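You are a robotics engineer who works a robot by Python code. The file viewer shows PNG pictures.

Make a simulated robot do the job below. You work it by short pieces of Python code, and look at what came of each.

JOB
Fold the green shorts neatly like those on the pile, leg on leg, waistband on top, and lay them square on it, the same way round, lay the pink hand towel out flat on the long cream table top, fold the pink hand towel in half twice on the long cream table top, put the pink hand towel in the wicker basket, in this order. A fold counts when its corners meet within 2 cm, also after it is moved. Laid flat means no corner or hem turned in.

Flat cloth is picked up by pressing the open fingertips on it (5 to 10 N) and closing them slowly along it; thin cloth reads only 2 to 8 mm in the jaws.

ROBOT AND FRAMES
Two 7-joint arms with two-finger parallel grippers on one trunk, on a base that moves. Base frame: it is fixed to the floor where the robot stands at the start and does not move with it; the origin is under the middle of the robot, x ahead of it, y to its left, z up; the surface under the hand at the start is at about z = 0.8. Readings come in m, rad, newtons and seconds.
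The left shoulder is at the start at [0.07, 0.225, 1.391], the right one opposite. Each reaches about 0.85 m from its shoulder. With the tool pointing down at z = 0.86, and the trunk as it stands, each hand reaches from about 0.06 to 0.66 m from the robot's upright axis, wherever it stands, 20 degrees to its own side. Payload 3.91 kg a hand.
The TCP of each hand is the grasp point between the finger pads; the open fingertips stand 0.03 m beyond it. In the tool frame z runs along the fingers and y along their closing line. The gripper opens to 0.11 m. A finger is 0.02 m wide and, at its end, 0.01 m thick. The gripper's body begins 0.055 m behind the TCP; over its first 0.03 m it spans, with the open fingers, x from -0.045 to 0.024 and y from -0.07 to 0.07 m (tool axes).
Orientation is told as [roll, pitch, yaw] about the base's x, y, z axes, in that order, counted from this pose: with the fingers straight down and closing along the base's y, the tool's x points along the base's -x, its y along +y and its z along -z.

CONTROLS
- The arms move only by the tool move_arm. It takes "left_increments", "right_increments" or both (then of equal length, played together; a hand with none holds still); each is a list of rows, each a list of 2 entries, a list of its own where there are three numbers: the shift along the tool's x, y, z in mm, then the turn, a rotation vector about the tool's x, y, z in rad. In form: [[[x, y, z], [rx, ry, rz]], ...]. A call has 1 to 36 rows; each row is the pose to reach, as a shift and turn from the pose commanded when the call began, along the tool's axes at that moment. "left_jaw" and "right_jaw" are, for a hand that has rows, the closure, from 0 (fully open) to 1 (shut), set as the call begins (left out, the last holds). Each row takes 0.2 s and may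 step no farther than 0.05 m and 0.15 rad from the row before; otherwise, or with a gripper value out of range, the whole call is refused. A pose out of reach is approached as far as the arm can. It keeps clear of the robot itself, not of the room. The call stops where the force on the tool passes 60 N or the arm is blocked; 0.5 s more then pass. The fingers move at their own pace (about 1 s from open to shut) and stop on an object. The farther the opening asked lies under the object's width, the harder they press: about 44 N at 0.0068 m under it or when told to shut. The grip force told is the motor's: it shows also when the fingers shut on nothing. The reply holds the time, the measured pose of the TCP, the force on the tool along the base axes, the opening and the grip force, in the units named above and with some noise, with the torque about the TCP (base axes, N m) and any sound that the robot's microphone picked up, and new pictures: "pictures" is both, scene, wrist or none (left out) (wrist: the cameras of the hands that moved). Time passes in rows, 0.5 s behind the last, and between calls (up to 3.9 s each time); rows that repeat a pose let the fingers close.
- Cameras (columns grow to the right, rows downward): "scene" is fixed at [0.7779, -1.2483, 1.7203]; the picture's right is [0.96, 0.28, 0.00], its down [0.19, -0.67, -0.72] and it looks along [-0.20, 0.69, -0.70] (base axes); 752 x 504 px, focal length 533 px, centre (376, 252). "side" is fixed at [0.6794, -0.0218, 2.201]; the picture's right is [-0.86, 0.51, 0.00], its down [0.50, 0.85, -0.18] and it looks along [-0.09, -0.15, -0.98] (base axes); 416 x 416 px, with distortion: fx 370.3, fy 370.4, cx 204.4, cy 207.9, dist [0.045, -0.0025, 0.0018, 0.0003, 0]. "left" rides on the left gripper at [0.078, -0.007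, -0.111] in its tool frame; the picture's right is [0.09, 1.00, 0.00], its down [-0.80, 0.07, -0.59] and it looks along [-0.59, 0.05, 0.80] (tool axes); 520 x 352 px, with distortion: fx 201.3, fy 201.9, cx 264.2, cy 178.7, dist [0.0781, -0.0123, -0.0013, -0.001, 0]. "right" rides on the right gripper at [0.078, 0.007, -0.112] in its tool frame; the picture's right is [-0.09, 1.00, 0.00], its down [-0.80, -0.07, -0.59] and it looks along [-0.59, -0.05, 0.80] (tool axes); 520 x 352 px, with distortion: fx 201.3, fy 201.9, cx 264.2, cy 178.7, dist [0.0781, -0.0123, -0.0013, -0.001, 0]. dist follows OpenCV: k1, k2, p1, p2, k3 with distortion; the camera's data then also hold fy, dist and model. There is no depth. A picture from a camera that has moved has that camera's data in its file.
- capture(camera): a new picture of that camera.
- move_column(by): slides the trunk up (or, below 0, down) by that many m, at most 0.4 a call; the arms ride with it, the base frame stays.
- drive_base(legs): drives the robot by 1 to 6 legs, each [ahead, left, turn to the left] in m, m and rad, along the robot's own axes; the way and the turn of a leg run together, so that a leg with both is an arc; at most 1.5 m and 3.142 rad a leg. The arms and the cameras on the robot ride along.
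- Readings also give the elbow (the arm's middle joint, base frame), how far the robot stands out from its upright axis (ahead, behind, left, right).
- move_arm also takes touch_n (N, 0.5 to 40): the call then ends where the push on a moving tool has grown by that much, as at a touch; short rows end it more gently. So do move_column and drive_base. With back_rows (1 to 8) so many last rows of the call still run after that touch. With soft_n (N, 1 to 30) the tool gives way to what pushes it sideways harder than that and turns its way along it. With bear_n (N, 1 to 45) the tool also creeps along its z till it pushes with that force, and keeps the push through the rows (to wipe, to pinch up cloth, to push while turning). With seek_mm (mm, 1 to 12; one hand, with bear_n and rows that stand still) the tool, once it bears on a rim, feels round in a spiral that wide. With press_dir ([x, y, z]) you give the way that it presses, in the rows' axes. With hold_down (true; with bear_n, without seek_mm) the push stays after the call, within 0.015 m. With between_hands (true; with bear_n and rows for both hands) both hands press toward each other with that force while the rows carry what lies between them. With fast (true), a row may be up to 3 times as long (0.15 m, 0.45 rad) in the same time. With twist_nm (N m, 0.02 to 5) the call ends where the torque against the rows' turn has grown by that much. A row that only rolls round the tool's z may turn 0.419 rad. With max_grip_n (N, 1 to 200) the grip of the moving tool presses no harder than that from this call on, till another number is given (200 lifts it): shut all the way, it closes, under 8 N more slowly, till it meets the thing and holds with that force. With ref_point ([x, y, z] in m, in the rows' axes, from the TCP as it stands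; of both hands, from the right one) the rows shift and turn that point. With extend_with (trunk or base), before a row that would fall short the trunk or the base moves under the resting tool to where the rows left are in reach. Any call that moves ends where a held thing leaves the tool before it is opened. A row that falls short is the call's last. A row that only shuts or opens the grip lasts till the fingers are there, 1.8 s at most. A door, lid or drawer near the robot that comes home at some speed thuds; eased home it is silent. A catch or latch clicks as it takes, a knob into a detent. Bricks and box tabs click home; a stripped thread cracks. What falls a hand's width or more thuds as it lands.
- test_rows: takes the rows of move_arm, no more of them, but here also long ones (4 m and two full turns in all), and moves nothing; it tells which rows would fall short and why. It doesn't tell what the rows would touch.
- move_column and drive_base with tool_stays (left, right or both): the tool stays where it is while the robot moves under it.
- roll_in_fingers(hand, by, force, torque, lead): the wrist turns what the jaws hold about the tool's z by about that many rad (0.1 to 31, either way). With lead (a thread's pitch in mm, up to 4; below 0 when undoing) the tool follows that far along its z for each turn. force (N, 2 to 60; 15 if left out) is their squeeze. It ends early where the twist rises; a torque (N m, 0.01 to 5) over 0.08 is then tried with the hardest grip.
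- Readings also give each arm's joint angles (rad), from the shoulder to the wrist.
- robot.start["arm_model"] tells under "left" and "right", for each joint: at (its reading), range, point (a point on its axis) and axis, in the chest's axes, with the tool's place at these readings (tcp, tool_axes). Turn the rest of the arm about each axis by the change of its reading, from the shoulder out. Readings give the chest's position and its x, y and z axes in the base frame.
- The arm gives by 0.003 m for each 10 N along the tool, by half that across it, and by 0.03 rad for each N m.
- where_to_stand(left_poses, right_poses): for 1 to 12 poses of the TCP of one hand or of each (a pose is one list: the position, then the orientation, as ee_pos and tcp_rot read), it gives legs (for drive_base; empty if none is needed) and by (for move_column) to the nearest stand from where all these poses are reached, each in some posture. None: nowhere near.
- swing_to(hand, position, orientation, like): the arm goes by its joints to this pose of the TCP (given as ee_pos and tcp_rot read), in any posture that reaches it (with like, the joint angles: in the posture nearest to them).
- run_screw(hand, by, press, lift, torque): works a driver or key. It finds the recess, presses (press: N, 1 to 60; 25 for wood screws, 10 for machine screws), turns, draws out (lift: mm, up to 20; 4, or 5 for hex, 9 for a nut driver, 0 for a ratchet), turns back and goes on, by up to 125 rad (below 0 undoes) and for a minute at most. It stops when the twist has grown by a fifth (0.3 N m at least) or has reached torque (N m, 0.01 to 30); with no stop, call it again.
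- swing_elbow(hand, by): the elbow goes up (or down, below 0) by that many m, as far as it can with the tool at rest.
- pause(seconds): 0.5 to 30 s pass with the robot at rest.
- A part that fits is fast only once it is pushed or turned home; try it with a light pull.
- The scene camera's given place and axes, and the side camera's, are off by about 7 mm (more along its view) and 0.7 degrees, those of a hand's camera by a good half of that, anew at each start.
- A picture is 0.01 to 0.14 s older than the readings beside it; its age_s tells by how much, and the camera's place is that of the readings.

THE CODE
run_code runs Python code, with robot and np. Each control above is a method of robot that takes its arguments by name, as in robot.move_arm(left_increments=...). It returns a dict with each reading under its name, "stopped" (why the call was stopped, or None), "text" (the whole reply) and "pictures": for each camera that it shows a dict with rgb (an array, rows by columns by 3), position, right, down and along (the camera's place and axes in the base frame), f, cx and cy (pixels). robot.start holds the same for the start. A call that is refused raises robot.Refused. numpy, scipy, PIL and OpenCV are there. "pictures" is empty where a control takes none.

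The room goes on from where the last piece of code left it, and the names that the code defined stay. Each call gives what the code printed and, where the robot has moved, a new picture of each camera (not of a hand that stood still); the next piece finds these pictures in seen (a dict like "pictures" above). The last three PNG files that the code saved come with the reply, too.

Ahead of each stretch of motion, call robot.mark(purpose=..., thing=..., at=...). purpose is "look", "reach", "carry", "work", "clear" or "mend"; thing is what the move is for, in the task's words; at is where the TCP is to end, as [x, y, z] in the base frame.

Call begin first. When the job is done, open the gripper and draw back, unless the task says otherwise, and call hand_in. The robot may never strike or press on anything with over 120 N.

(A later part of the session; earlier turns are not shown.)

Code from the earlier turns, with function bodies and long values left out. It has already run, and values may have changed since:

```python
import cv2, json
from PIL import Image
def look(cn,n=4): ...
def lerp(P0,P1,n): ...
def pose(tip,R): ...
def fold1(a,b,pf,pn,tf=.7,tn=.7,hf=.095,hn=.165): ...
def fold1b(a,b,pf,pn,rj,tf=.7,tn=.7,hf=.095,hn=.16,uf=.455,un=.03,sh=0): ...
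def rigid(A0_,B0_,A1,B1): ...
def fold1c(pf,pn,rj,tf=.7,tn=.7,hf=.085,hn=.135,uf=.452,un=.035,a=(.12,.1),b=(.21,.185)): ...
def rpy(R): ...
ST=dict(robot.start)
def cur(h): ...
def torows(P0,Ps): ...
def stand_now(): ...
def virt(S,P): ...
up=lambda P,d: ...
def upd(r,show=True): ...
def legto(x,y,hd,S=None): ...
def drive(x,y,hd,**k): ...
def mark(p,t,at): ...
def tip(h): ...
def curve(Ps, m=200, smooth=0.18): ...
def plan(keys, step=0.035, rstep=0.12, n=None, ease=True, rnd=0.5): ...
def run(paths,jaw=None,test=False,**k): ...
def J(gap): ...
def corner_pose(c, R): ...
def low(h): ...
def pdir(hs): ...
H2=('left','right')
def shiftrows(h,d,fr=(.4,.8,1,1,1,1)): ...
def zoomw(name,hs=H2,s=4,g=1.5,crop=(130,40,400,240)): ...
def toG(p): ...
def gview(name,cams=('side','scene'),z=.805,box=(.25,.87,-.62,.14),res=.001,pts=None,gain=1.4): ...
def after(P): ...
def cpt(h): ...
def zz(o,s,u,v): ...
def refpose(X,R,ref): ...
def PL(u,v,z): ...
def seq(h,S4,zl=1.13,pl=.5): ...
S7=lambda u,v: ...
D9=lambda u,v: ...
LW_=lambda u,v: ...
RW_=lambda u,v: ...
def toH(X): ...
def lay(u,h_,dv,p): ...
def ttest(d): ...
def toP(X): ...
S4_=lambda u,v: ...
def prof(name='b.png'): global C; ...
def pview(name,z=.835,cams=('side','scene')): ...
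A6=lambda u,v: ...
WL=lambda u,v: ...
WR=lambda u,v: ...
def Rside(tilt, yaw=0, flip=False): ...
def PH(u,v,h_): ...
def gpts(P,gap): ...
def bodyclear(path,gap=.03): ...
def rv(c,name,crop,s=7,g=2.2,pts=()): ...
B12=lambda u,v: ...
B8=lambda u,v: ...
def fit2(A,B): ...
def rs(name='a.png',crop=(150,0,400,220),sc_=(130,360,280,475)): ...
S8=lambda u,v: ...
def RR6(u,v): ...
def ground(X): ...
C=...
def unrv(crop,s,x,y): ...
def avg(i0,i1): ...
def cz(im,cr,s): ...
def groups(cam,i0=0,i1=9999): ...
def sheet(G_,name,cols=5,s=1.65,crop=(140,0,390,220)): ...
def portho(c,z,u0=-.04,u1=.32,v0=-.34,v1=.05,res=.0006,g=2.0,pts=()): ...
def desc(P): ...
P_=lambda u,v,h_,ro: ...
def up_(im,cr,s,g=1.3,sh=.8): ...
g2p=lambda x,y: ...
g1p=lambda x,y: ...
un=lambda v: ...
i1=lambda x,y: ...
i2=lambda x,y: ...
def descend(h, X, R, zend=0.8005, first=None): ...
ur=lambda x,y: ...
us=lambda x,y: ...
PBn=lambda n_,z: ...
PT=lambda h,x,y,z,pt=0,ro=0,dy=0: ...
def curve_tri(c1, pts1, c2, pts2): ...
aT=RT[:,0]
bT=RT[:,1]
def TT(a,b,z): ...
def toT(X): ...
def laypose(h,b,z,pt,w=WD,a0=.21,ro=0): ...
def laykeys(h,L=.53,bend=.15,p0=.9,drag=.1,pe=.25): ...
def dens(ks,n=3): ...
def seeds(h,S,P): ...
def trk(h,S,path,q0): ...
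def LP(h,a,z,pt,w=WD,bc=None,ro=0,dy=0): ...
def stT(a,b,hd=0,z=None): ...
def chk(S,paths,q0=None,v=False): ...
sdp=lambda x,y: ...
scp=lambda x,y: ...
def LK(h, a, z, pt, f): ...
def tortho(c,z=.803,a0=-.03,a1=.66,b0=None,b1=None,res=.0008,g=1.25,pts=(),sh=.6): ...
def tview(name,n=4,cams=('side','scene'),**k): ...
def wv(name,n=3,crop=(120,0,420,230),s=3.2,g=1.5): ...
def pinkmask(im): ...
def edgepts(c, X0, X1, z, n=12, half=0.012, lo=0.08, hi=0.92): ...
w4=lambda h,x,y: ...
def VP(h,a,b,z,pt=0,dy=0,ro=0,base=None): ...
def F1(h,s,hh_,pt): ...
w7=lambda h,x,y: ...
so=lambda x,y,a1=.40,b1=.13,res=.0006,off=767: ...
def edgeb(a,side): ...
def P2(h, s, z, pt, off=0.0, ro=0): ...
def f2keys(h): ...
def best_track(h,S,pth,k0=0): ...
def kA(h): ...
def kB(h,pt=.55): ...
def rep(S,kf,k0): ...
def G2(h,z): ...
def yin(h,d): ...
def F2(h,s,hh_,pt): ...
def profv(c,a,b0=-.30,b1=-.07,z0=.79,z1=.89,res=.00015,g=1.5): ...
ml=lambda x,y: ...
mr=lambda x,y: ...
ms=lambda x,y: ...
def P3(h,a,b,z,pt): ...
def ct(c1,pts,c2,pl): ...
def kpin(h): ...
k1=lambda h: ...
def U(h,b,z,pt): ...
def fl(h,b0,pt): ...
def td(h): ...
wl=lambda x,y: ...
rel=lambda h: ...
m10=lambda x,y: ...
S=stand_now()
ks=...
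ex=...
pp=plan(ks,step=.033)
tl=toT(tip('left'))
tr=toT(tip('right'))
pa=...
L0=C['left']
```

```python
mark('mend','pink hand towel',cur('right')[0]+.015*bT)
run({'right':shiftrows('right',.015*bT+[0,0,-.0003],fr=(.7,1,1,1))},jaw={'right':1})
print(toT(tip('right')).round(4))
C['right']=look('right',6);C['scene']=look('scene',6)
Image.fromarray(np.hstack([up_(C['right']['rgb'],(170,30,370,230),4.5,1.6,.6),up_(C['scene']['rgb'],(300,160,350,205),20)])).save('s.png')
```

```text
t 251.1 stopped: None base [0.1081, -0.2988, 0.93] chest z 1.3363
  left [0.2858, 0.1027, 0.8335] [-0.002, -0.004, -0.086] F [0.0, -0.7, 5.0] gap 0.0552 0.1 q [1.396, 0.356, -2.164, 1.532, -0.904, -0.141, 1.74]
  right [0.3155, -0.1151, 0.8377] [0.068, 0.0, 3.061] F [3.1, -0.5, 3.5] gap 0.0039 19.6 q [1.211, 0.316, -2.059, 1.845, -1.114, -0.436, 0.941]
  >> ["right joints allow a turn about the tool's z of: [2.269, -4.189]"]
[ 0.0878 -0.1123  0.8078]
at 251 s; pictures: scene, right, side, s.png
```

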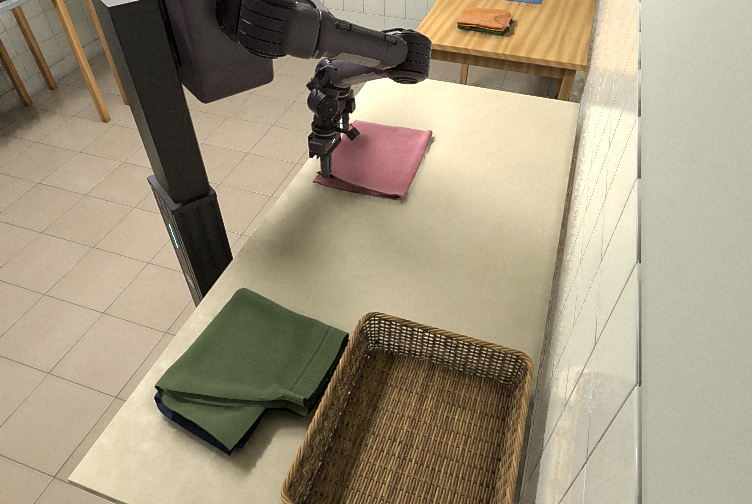

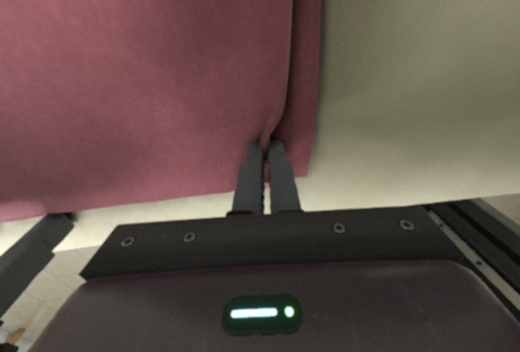

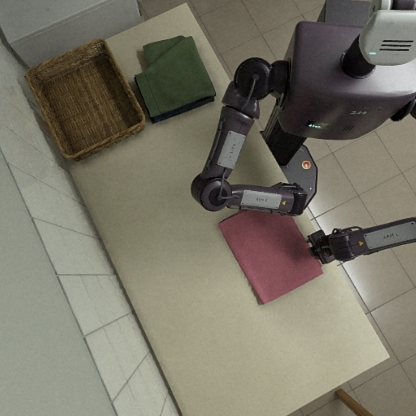

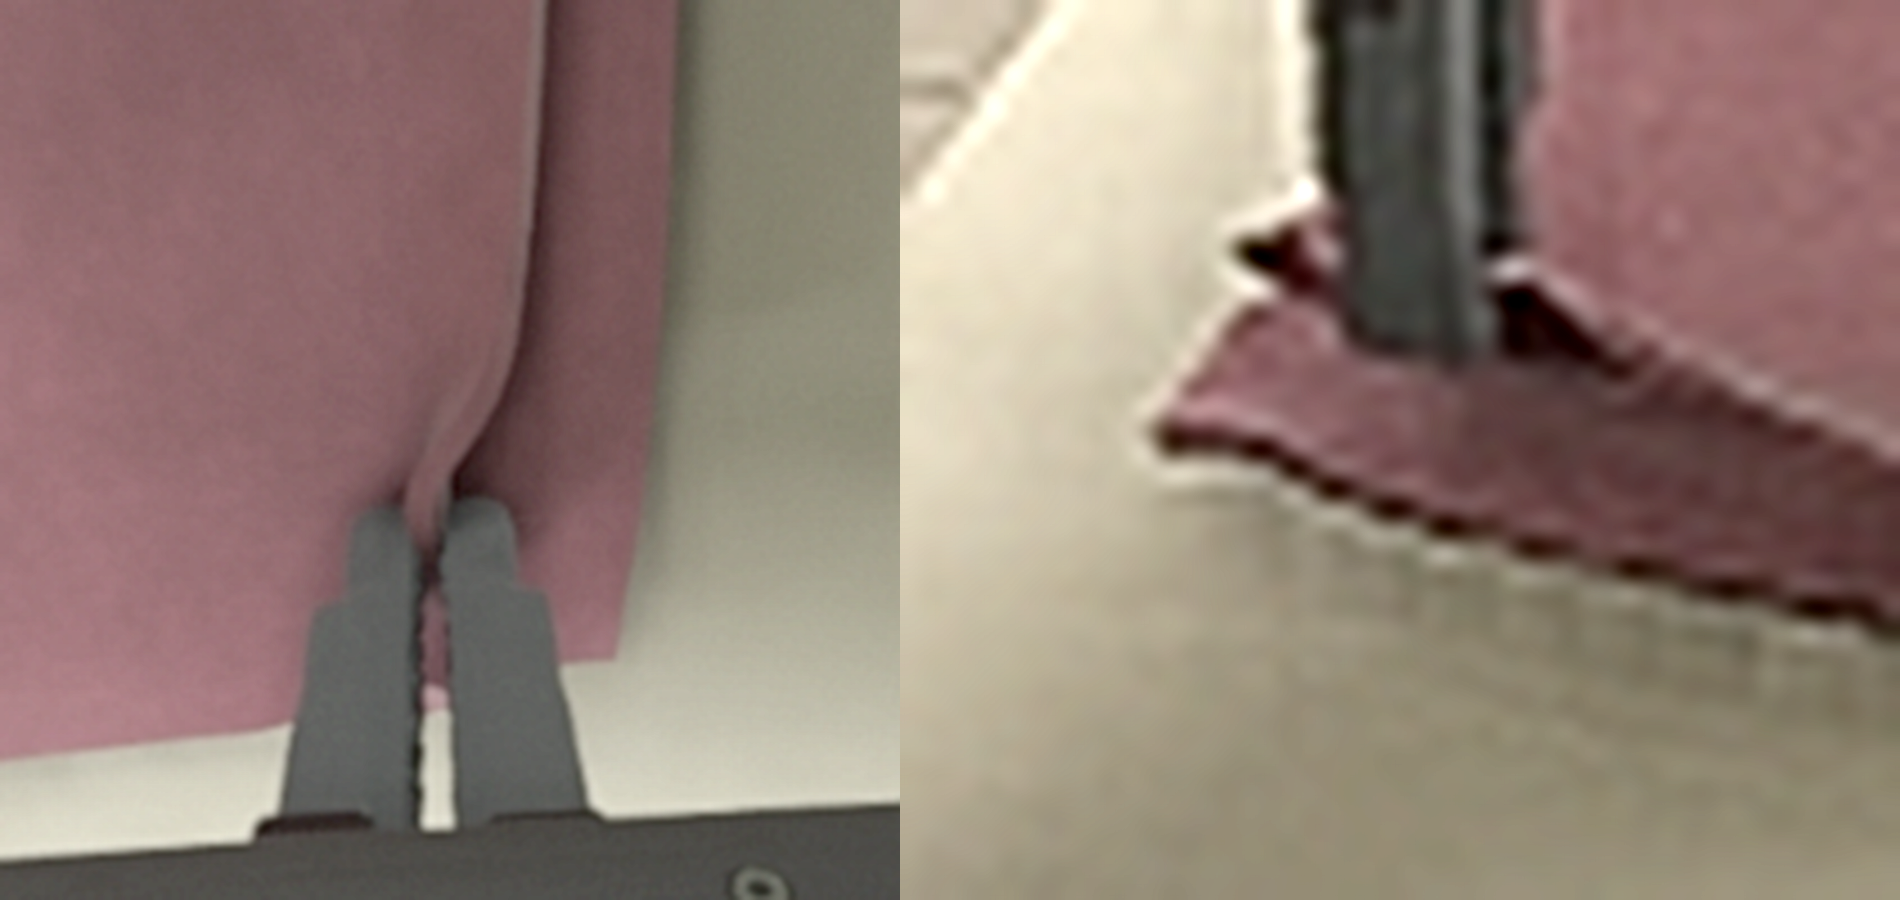

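```python
p0,R0r=cur('right')
d1=np.array([0,0,.012]);d2=d1-.011*bT+.003*aT
pa={'right':[(p0+d1*.7,R0r),(p0+d1+(d2-d1)*.3,R0r),(p0+d1+(d2-d1)*.75,R0r),(p0+d2,R0r)]}
mark('mend','pink hand towel',p0+d2)
run(pa)
print(toT(tip('right')).round(4))
for cn in('left','right','side'):C[cn]=look(cn,6)
Image.fromarray(np.vstack([tortho(c,z=.805,a0=0.03,a1=.09,b0=.02,b1=.22,res=.00014,g=1.2) for c in(L0,C['left'])])).save('t.png')
Image.fromarray(np.hstack([up_(C['right']['rgb'],(170,30,370,230),4,1.6,.6),cv2.resize(tortho(C['side'],z=.806,a0=0,a1=.38,b0=-.2,b1=.24,res=.0005,g=1.2),(926,800))])).save('s.png')
```

```text
t 252.3 stopped: None base [0.1081, -0.2988, 0.93] chest z 1.3363
  left [0.2858, 0.1027, 0.8335] [-0.002, -0.004, -0.086] F [-0.2, -0.6, 4.2] gap 0.0552 0.1 q [1.396, 0.356, -2.166, 1.532, -0.906, -0.143, 1.742]
  right [0.3187, -0.1267, 0.8481] [0.073, 0.004, 3.063] F [1.2, 3.1, -1.2] gap 0.0032 43.5 q [1.225, 0.347, -2.056, 1.902, -1.138, -0.443, 0.967]
  >> ["right joints allow a turn about the tool's z of: [2.094, -4.189]"]
[ 0.0918 -0.1239  0.8182]
at 252 s; pictures: scene, right, side, t.png, s.png
```

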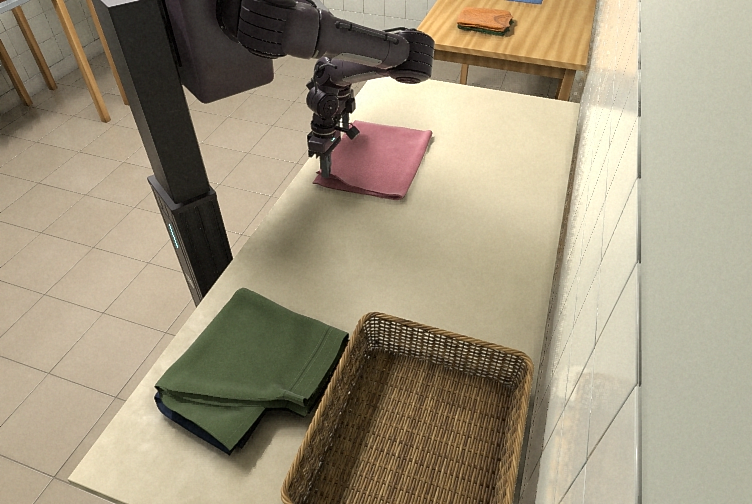

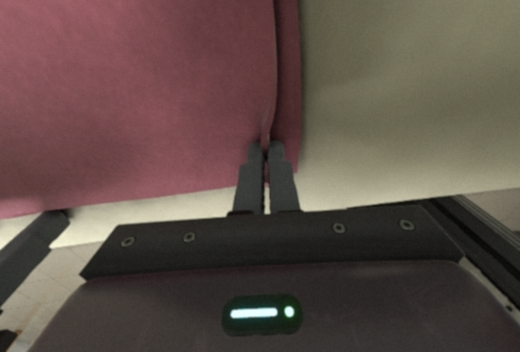

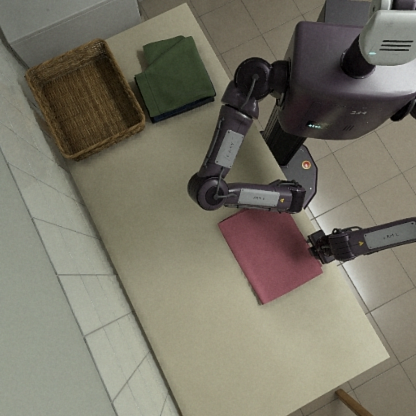

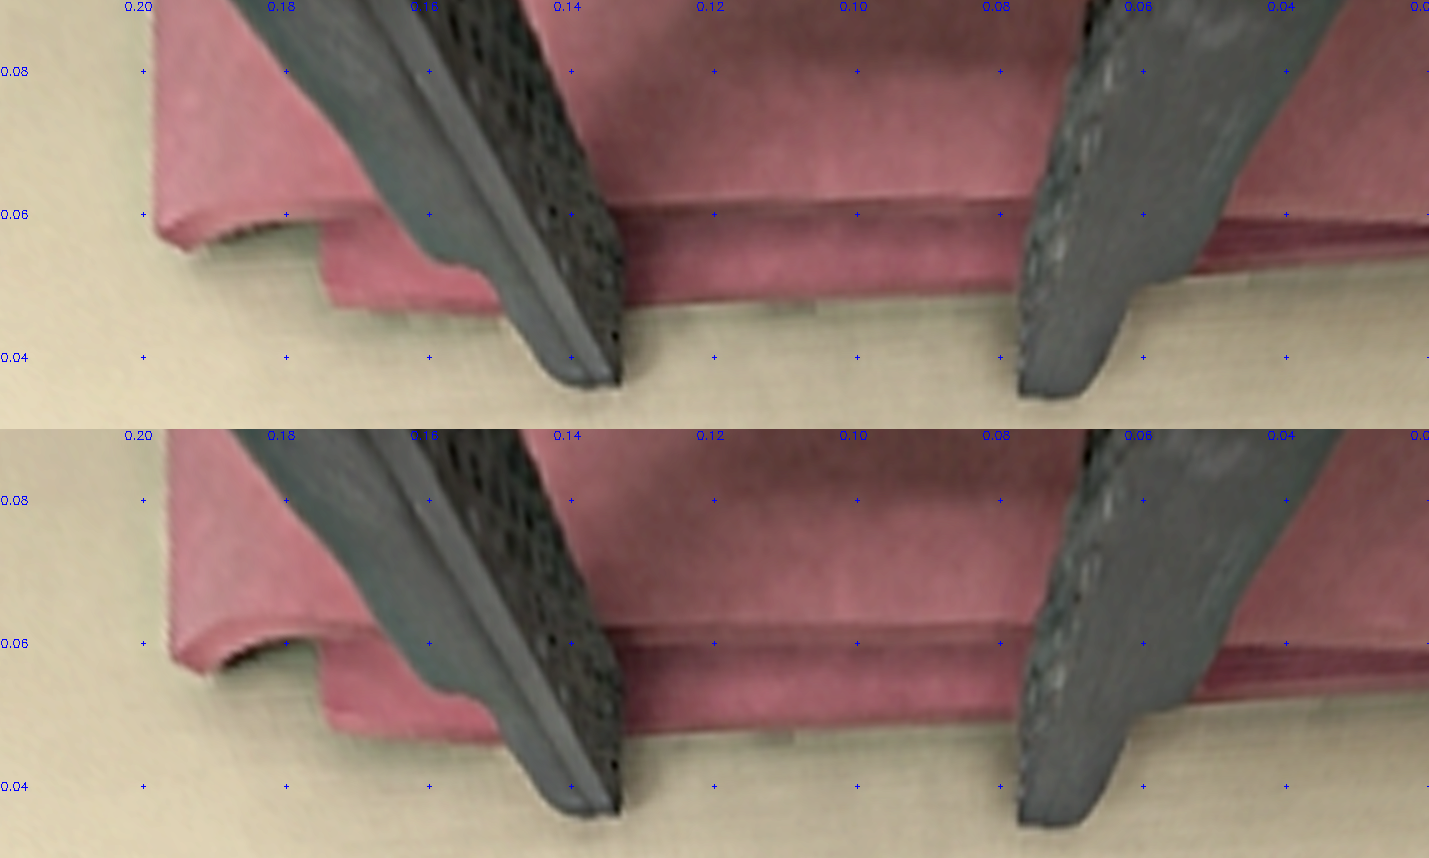

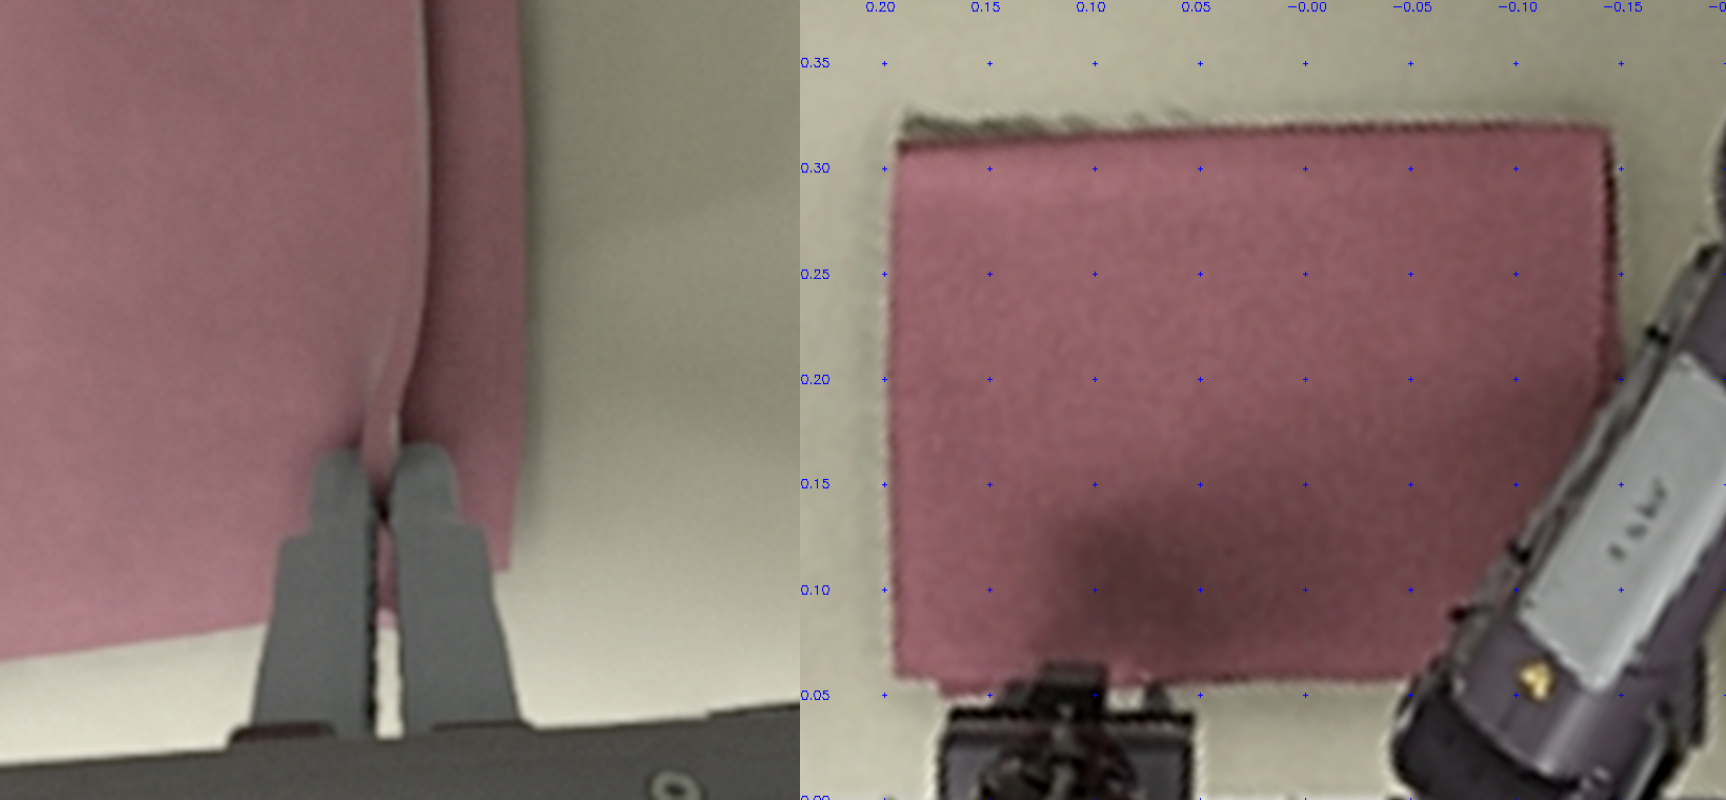

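```python
L1=C['left']
d=-.008*bT+.001*aT+[0,0,.004]
mark('mend','pink hand towel',cur('right')[0]+d)
run({'right':shiftrows('right',d,fr=(.5,1))})
print(toT(tip('right')).round(4))
for cn in('left','right','side'):C[cn]=look(cn,6)
Image.fromarray(np.vstack([tortho(c,z=.805,a0=0.03,a1=.09,b0=.02,b1=.22,res=.00014,g=1.2) for c in(L1,C['left'])])).save('t.png')
Image.fromarray(np.hstack([up_(C['right']['rgb'],(70,0,370,230),3.48,1.6,.6),cv2.resize(tortho(C['side'],z=.806,a0=0,a1=.38,b0=-.2,b1=.24,res=.0005,g=1.2),(926,800))])).save('s.png')
```

```text
t 253.0 stopped: None base [0.1081, -0.2988, 0.93] chest z 1.3363
  left [0.2858, 0.1026, 0.8335] [-0.002, -0.004, -0.086] F [-0.4, -0.6, 4.4] gap 0.0552 0.0 q [1.396, 0.356, -2.166, 1.532, -0.906, -0.143, 1.742]
  right [0.319, -0.1353, 0.8522] [0.073, 0.002, 3.063] F [1.8, 2.9, -1.7] gap 0.0032 44.4 q [1.229, 0.367, -2.059, 1.939, -1.145, -0.456, 0.981]
  >> ["right joints allow a turn about the tool's z of: [2.094, -4.189]"]
[ 0.0925 -0.1324  0.8223]
at 253 s; pictures: scene, right, side, t.png, s.png
```

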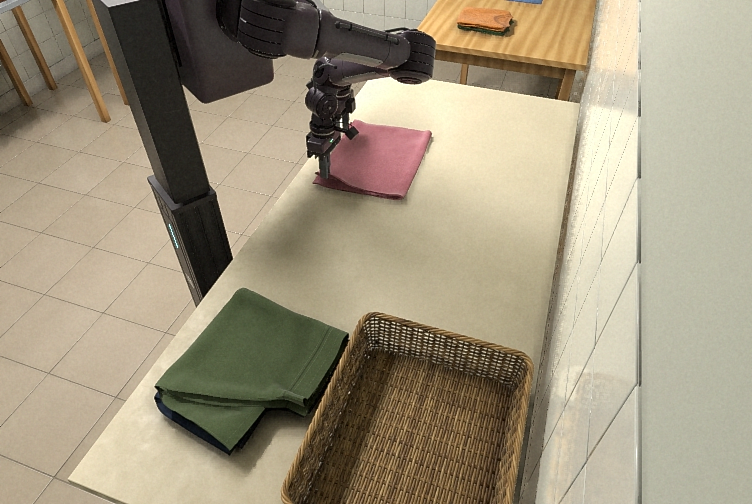

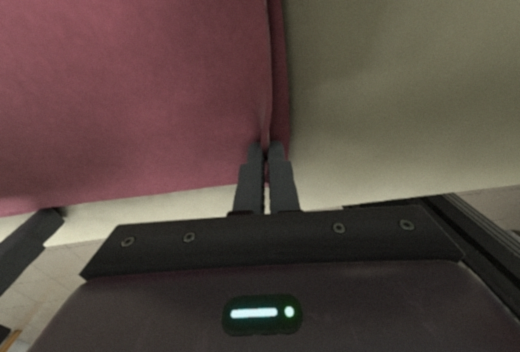

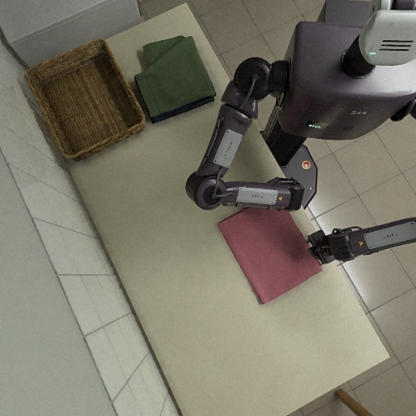

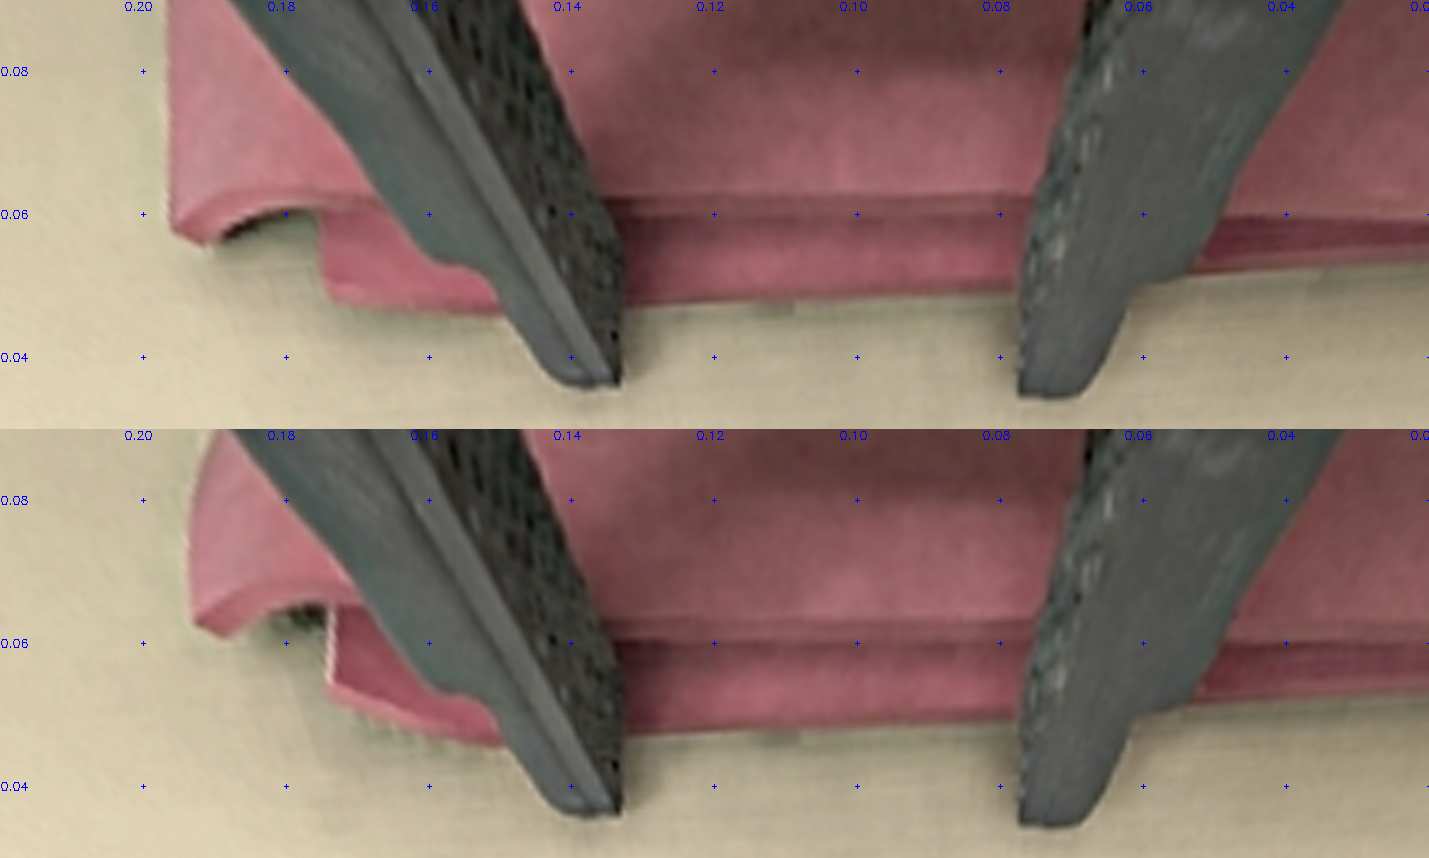

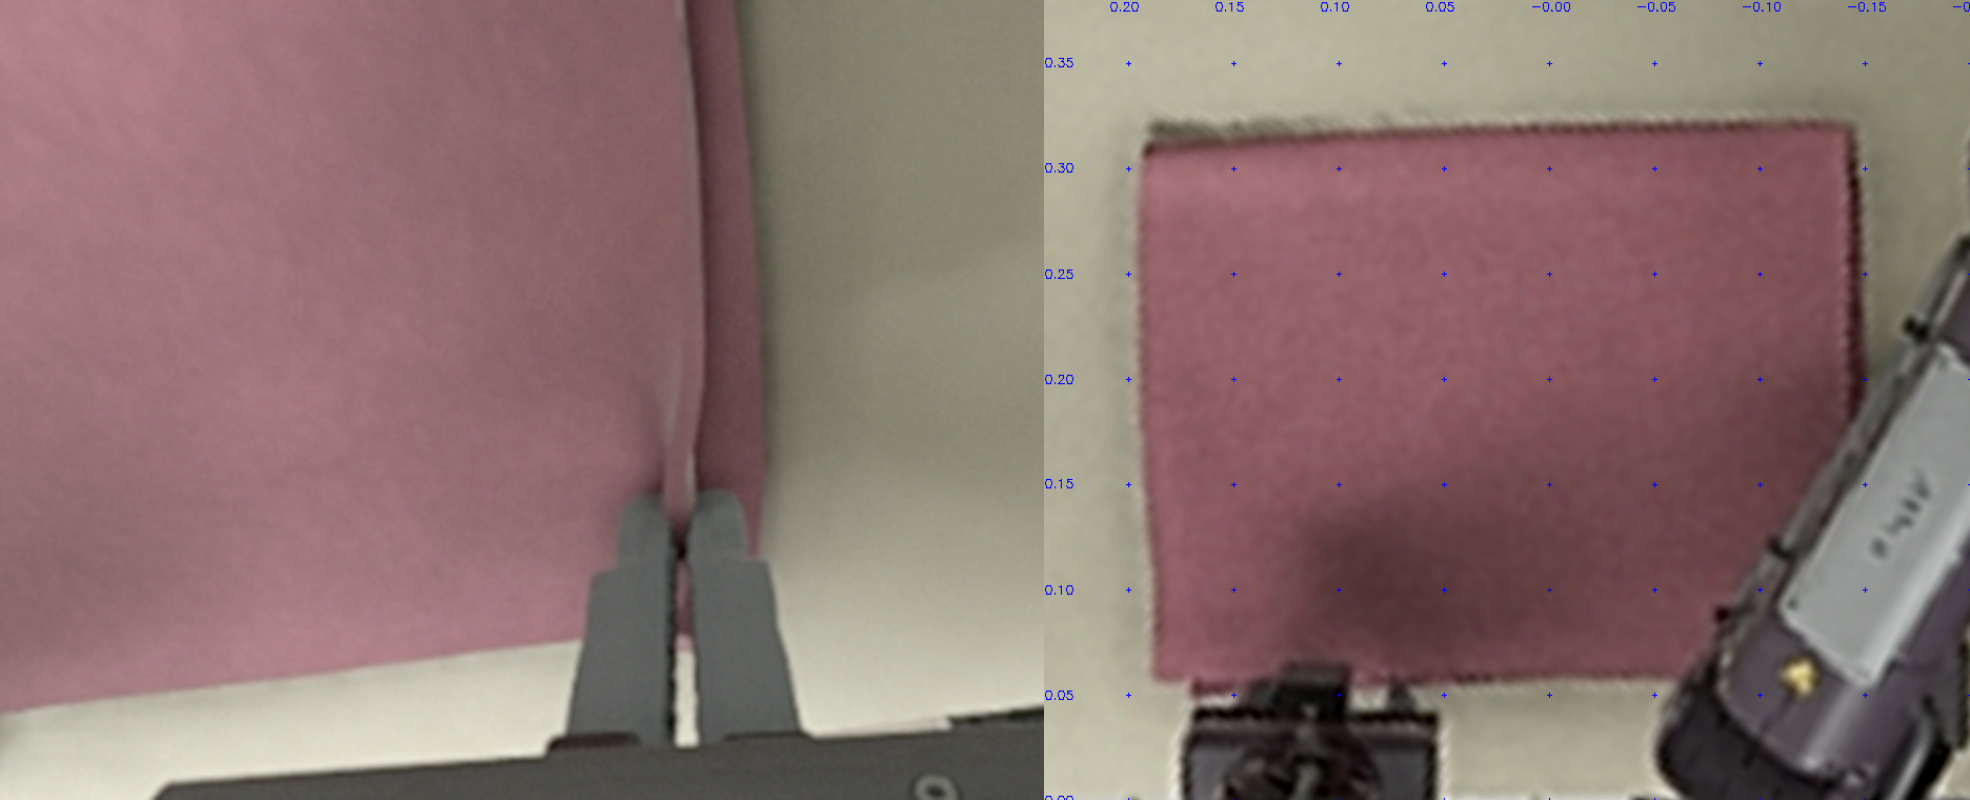

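```python
p0,R0r=cur('right')
ks={'left':[P3('left',.046,.105,.803,0),P3('left',.047,.11,.835,0),P3('left',.088,.186,.83,-.085)],
    'right':[(p0+.008*bT-[0,0,.003],R0r)]*3}
pp=plan(ks,step=.025)
pp['left']=[cur('left')]+pp['left'];pp['right']=[ks['right'][0]]*len(pp['left'])
print(ttest(pp),len(pp['left']))
mark('mend','pink hand towel',pp['left'][-1][0])
run(pp)
for h in H2: print(h,toT(tip(h)).round(4))
for cn in('left','right','side'):C[cn]=look(cn,6)
Image.fromarray(np.hstack([up_(C['left']['rgb'],(150,40,380,230),4,1.4,.6),tortho(C['left'],z=.805,a0=0.03,a1=.182,b0=.1,b1=.24,res=.0002,g=1.2)[:760]])).save('t.png')
```

```text
every row is in reach 9
t 255.3 stopped: None base [0.1081, -0.2988, 0.93] chest z 1.3356
  left [0.333, 0.1837, 0.8578] [-0.084, 0.002, -0.077] F [0.0, -0.6, -0.5] gap 0.0552 0.1 q [1.431, 0.264, -2.136, 1.159, -0.965, 0.182, 1.539]
  right [0.319, -0.1269, 0.8494] [0.073, 0.002, 3.063] F [1.6, -0.6, -1.1] gap 0.0032 44.0 q [1.227, 0.351, -2.051, 1.911, -1.145, -0.443, 0.972]
  >> ["left joints allow a turn about the tool's z of: [4.712, -1.745]", "right joints allow a turn about the tool's z of: [2.094, -4.189]"]
left [0.0882 0.1865 0.8279]
right [ 0.092  -0.124   0.8195]
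at 255 s; pictures: scene, right, left, side, t.png
```

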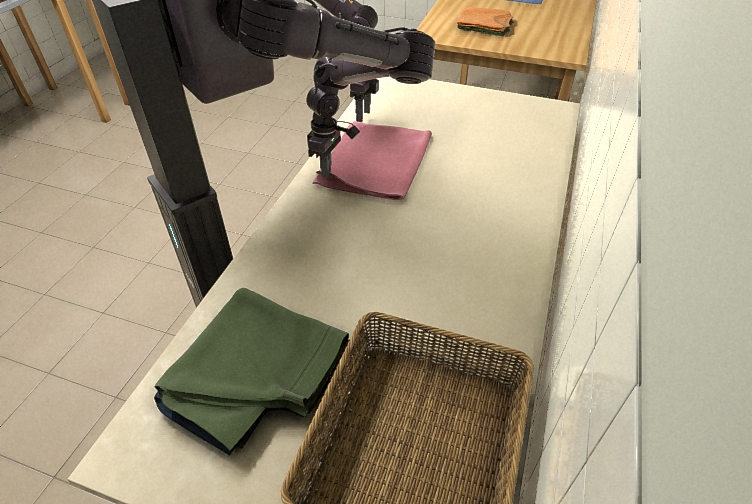

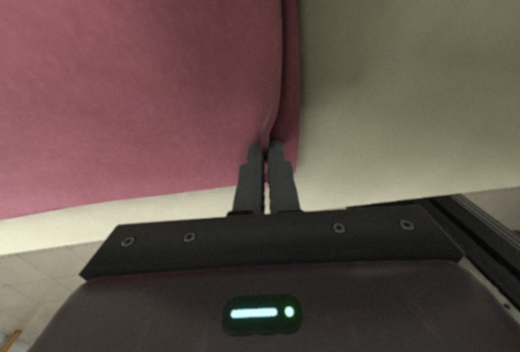

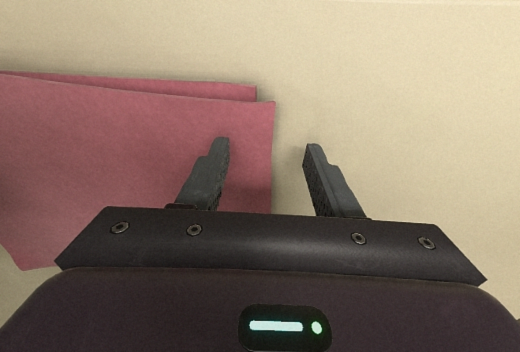

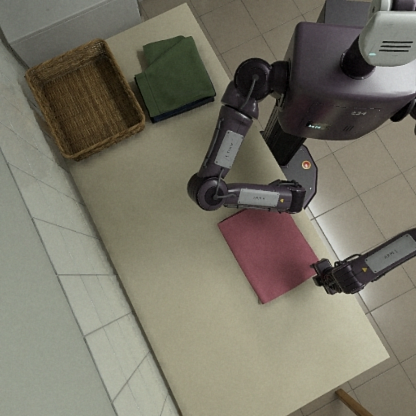

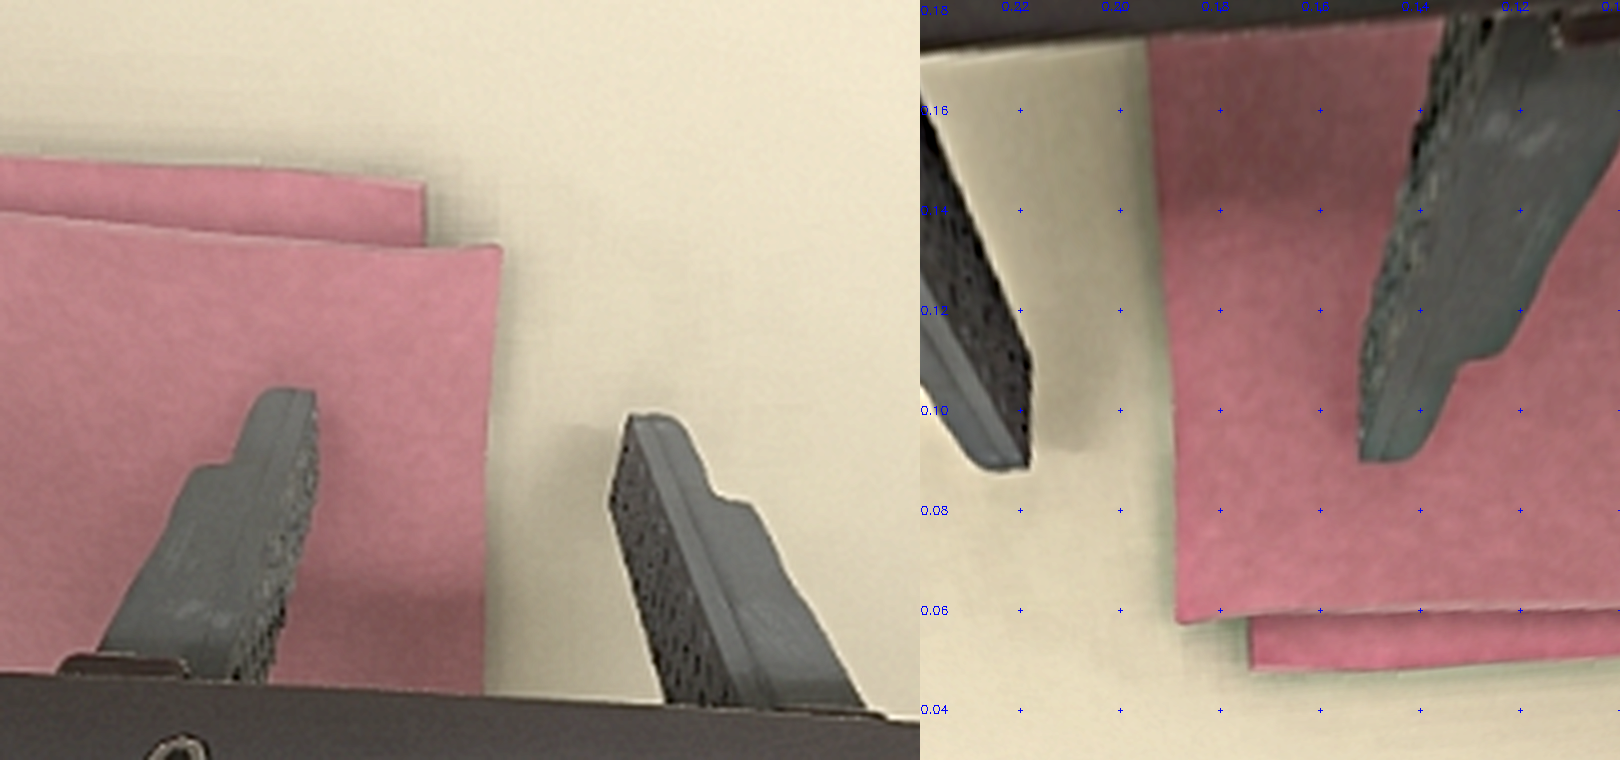

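```python
pp=plan({'left':[P3('left',.086,.1855,.816,-.2),P3('left',.086,.1852,.8025,-.2)]},step=.008,rstep=.06)
pp['left']+=[pp['left'][-1]]
print(ttest(pp),len(pp['left']))
mark('mend','pink hand towel',pp['left'][-1][0])
run(pp,jaw={'left':J(.026)})
print(toT(tip('left')).round(4),ST['left_mean force'],[toT(tip('left')+s*yin('left',bT)*.013).round(4) for s in(-1,1)])
C['left']=look('left',6)
Image.fromarray(up_(C['left']['rgb'],(190,80,340,200),7,1.4,.6)).save('t.png')
```

```text
every row is in reach 7
t 256.8 stopped: None base [0.1081, -0.2988, 0.93] chest z 1.3358
  left [0.3313, 0.1859, 0.834] [-0.202, 0.0, -0.087] F [0.5, -0.9, 6.3] gap 0.0259 0.1 q [1.353, 0.201, -2.154, 0.951, -0.958, 0.36, 1.422]
  right [0.3187, -0.1275, 0.8496] [0.073, 0.004, 3.063] F [1.6, -0.6, -1.1] gap 0.0032 44.0 q [1.227, 0.351, -2.051, 1.909, -1.145, -0.443, 0.97]
  >> ["left joints allow a turn about the tool's z of: [4.712, -2.094]"]
[0.0863 0.1851 0.8046] [-0.13, -0.72, 4.95] [array([0.0859, 0.1724, 0.8072]), array([0.0867, 0.1978, 0.802 ])]
at 257 s; pictures: scene, left, side, t.png
```

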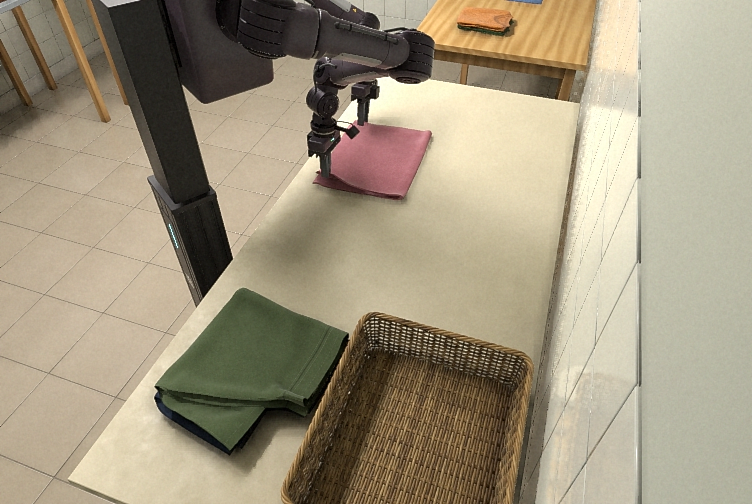

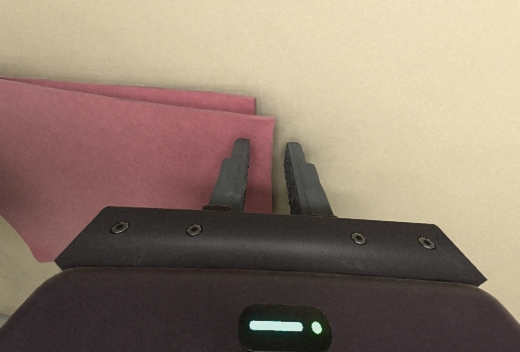

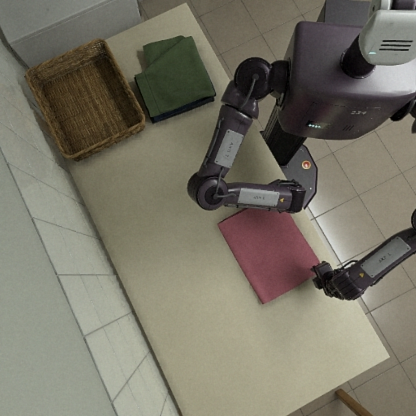

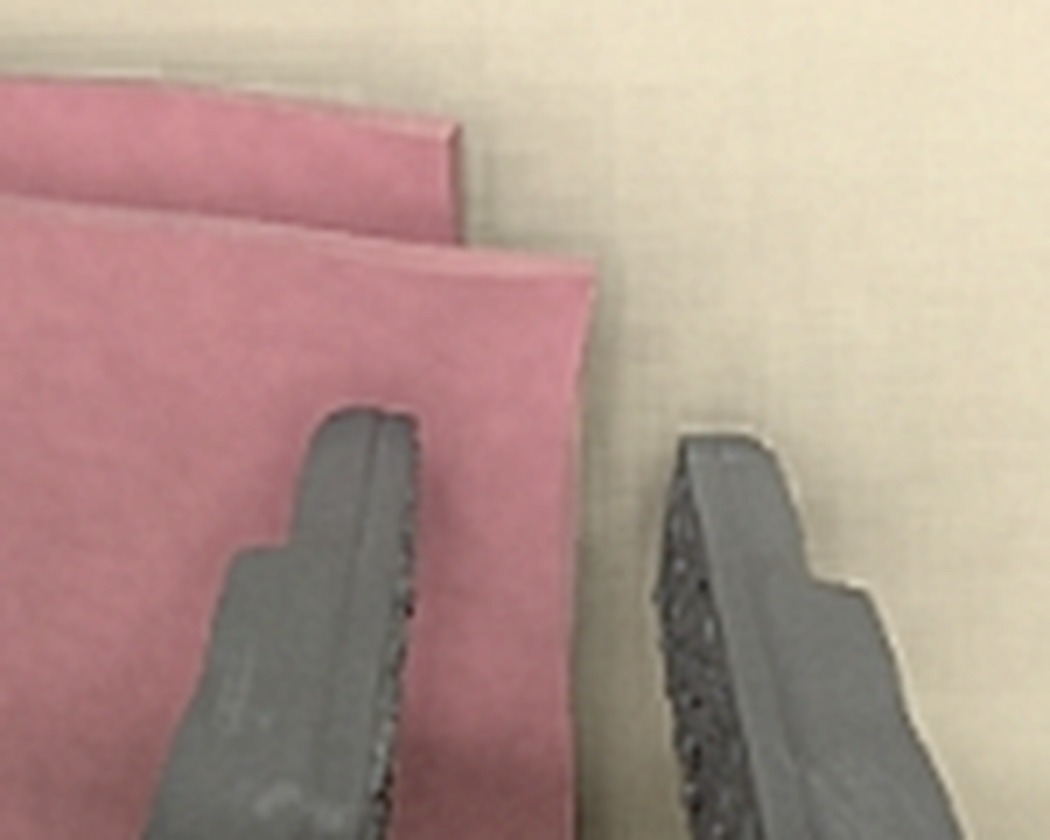

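```python
d=yin('left',-bT)*.0112
mark('mend','pink hand towel',cur('left')[0]+d)
run({'left':shiftrows('left',d,fr=(.7,1,1,1))},jaw={'left':1})
print(toT(tip('left')).round(4),ST['left_mean force'])
C['left']=look('left',6)
Image.fromarray(up_(C['left']['rgb'],(190,80,340,200),7,1.4,.6)).save('t.png')
```

```text
t 257.7 stopped: None base [0.1082, -0.2988, 0.93] chest z 1.3358
  left [0.3305, 0.1755, 0.836] [-0.206, 0.0, -0.087] F [2.1, 2.0, 4.8] gap 0.0027 43.9 q [1.372, 0.216, -2.164, 1.018, -0.941, 0.344, 1.466]
  right [0.3192, -0.1269, 0.8493] [0.073, 0.002, 3.063] F [1.4, -0.1, -0.2] gap 0.0032 44.2 q [1.227, 0.351, -2.051, 1.909, -1.145, -0.442, 0.969]
  >> ["left joints allow a turn about the tool's z of: [4.712, -1.92]"]
[0.0861 0.1746 0.8066] [2.23, 2.44, 4.01]
at 258 s; pictures: scene, left, side, t.png
```

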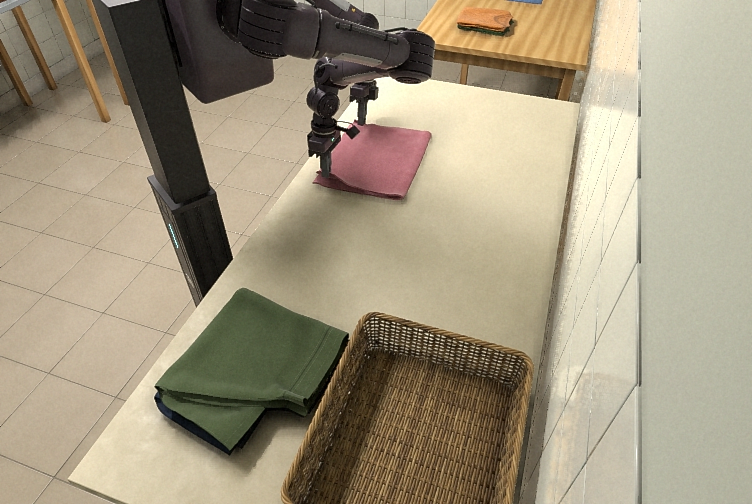

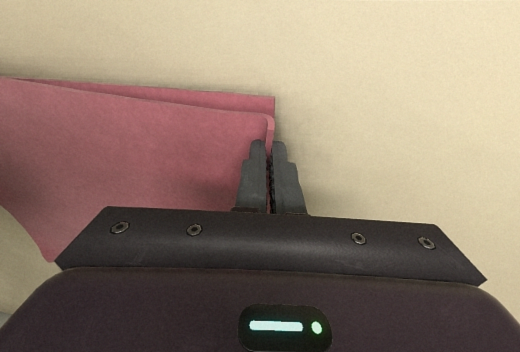

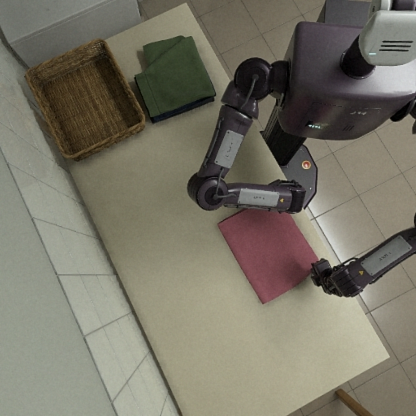

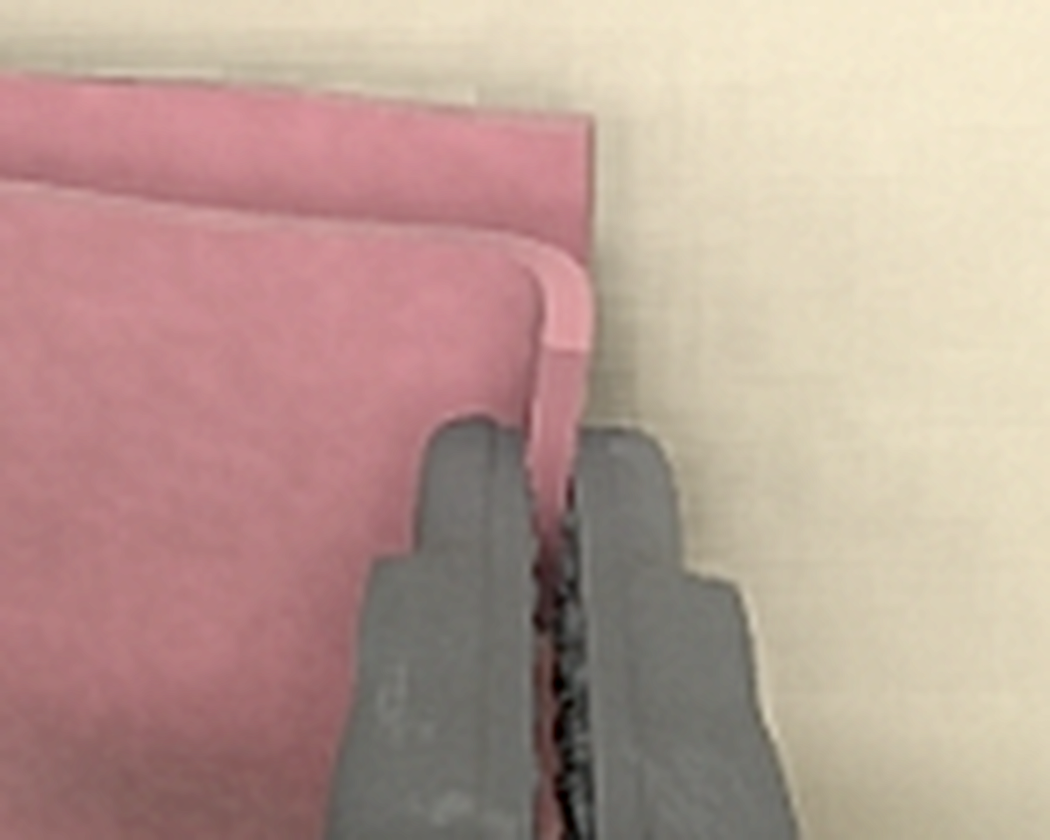

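```python
TG={'left':(.0786,.1703,-.2),'right':(.091,-.1275,.02)}
def V(h,da,hh,f=1):
    a,b,pt=TG[h];t=toT(tip(h));return P3(h,a*f+t[0]*(1-f)+da,b*f+t[1]*(1-f),.8+hh,pt)
up=lambda h:[V(h,.008,.045,.3),V(h,.038,.105,.7),V(h,.083,.162)]
dn=lambda h:[V(h,.041,.11),V(h,.013,.06),V(h,0,.02)]
pp=plan({h:up(h) for h in H2},step=.025)
t=ttest({h:pp[h]+dn(h) for h in H2});print(t,chk(stand_now(),{h:pp[h]+dens(dn(h),2) for h in H2}))
if t.startswith('every'):
    mark('mend','pink hand towel',pp['right'][-1][0])
    run(pp)
    for h in H2: print(h,toT(tip(h)).round(4))
    for cn in('left','right','side','scene'):C[cn]=look(cn,5)
    Image.fromarray(np.hstack([tortho(C[c],z=.804,a0=0,a1=.38,b0=-.2,b1=.24,res=.0007,g=1.2) for c in('side','left','scene')])).save('t.png')
    Image.fromarray(up_(C['scene']['rgb'],(290,60,450,215),7)).save('s.png')
```

```text
every row is in reach ({'left': 0.0, 'right': 0.0}, array([0.198, 0.053]), {'left': 0.23, 'right': 0.21})
t 260.8 stopped: None base [0.1081, -0.2988, 0.93] chest z 1.3349
  left [0.4046, 0.1662, 0.9886] [-0.199, 0.005, -0.079] F [1.0, 0.5, -1.7] gap 0.0027 44.5 q [1.642, 0.119, -2.054, 1.059, -1.187, 0.485, 1.55]
  right [0.4011, -0.1393, 0.9914] [-0.021, 0.002, 3.058] F [-0.2, 1.7, -3.3] gap 0.0032 44.2 q [1.642, 0.735, -1.983, 2.337, -1.257, -0.232, 0.993]
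  >> ["left joints allow a turn about the tool's z of: [4.887, -1.571]", "right joints allow a turn about the tool's z of: [1.92, -4.014]"]
left [0.1605 0.1697 0.9592]
right [ 0.1747 -0.1289  0.9614]
at 261 s; pictures: scene, right, left, side, t.png, s.png
```

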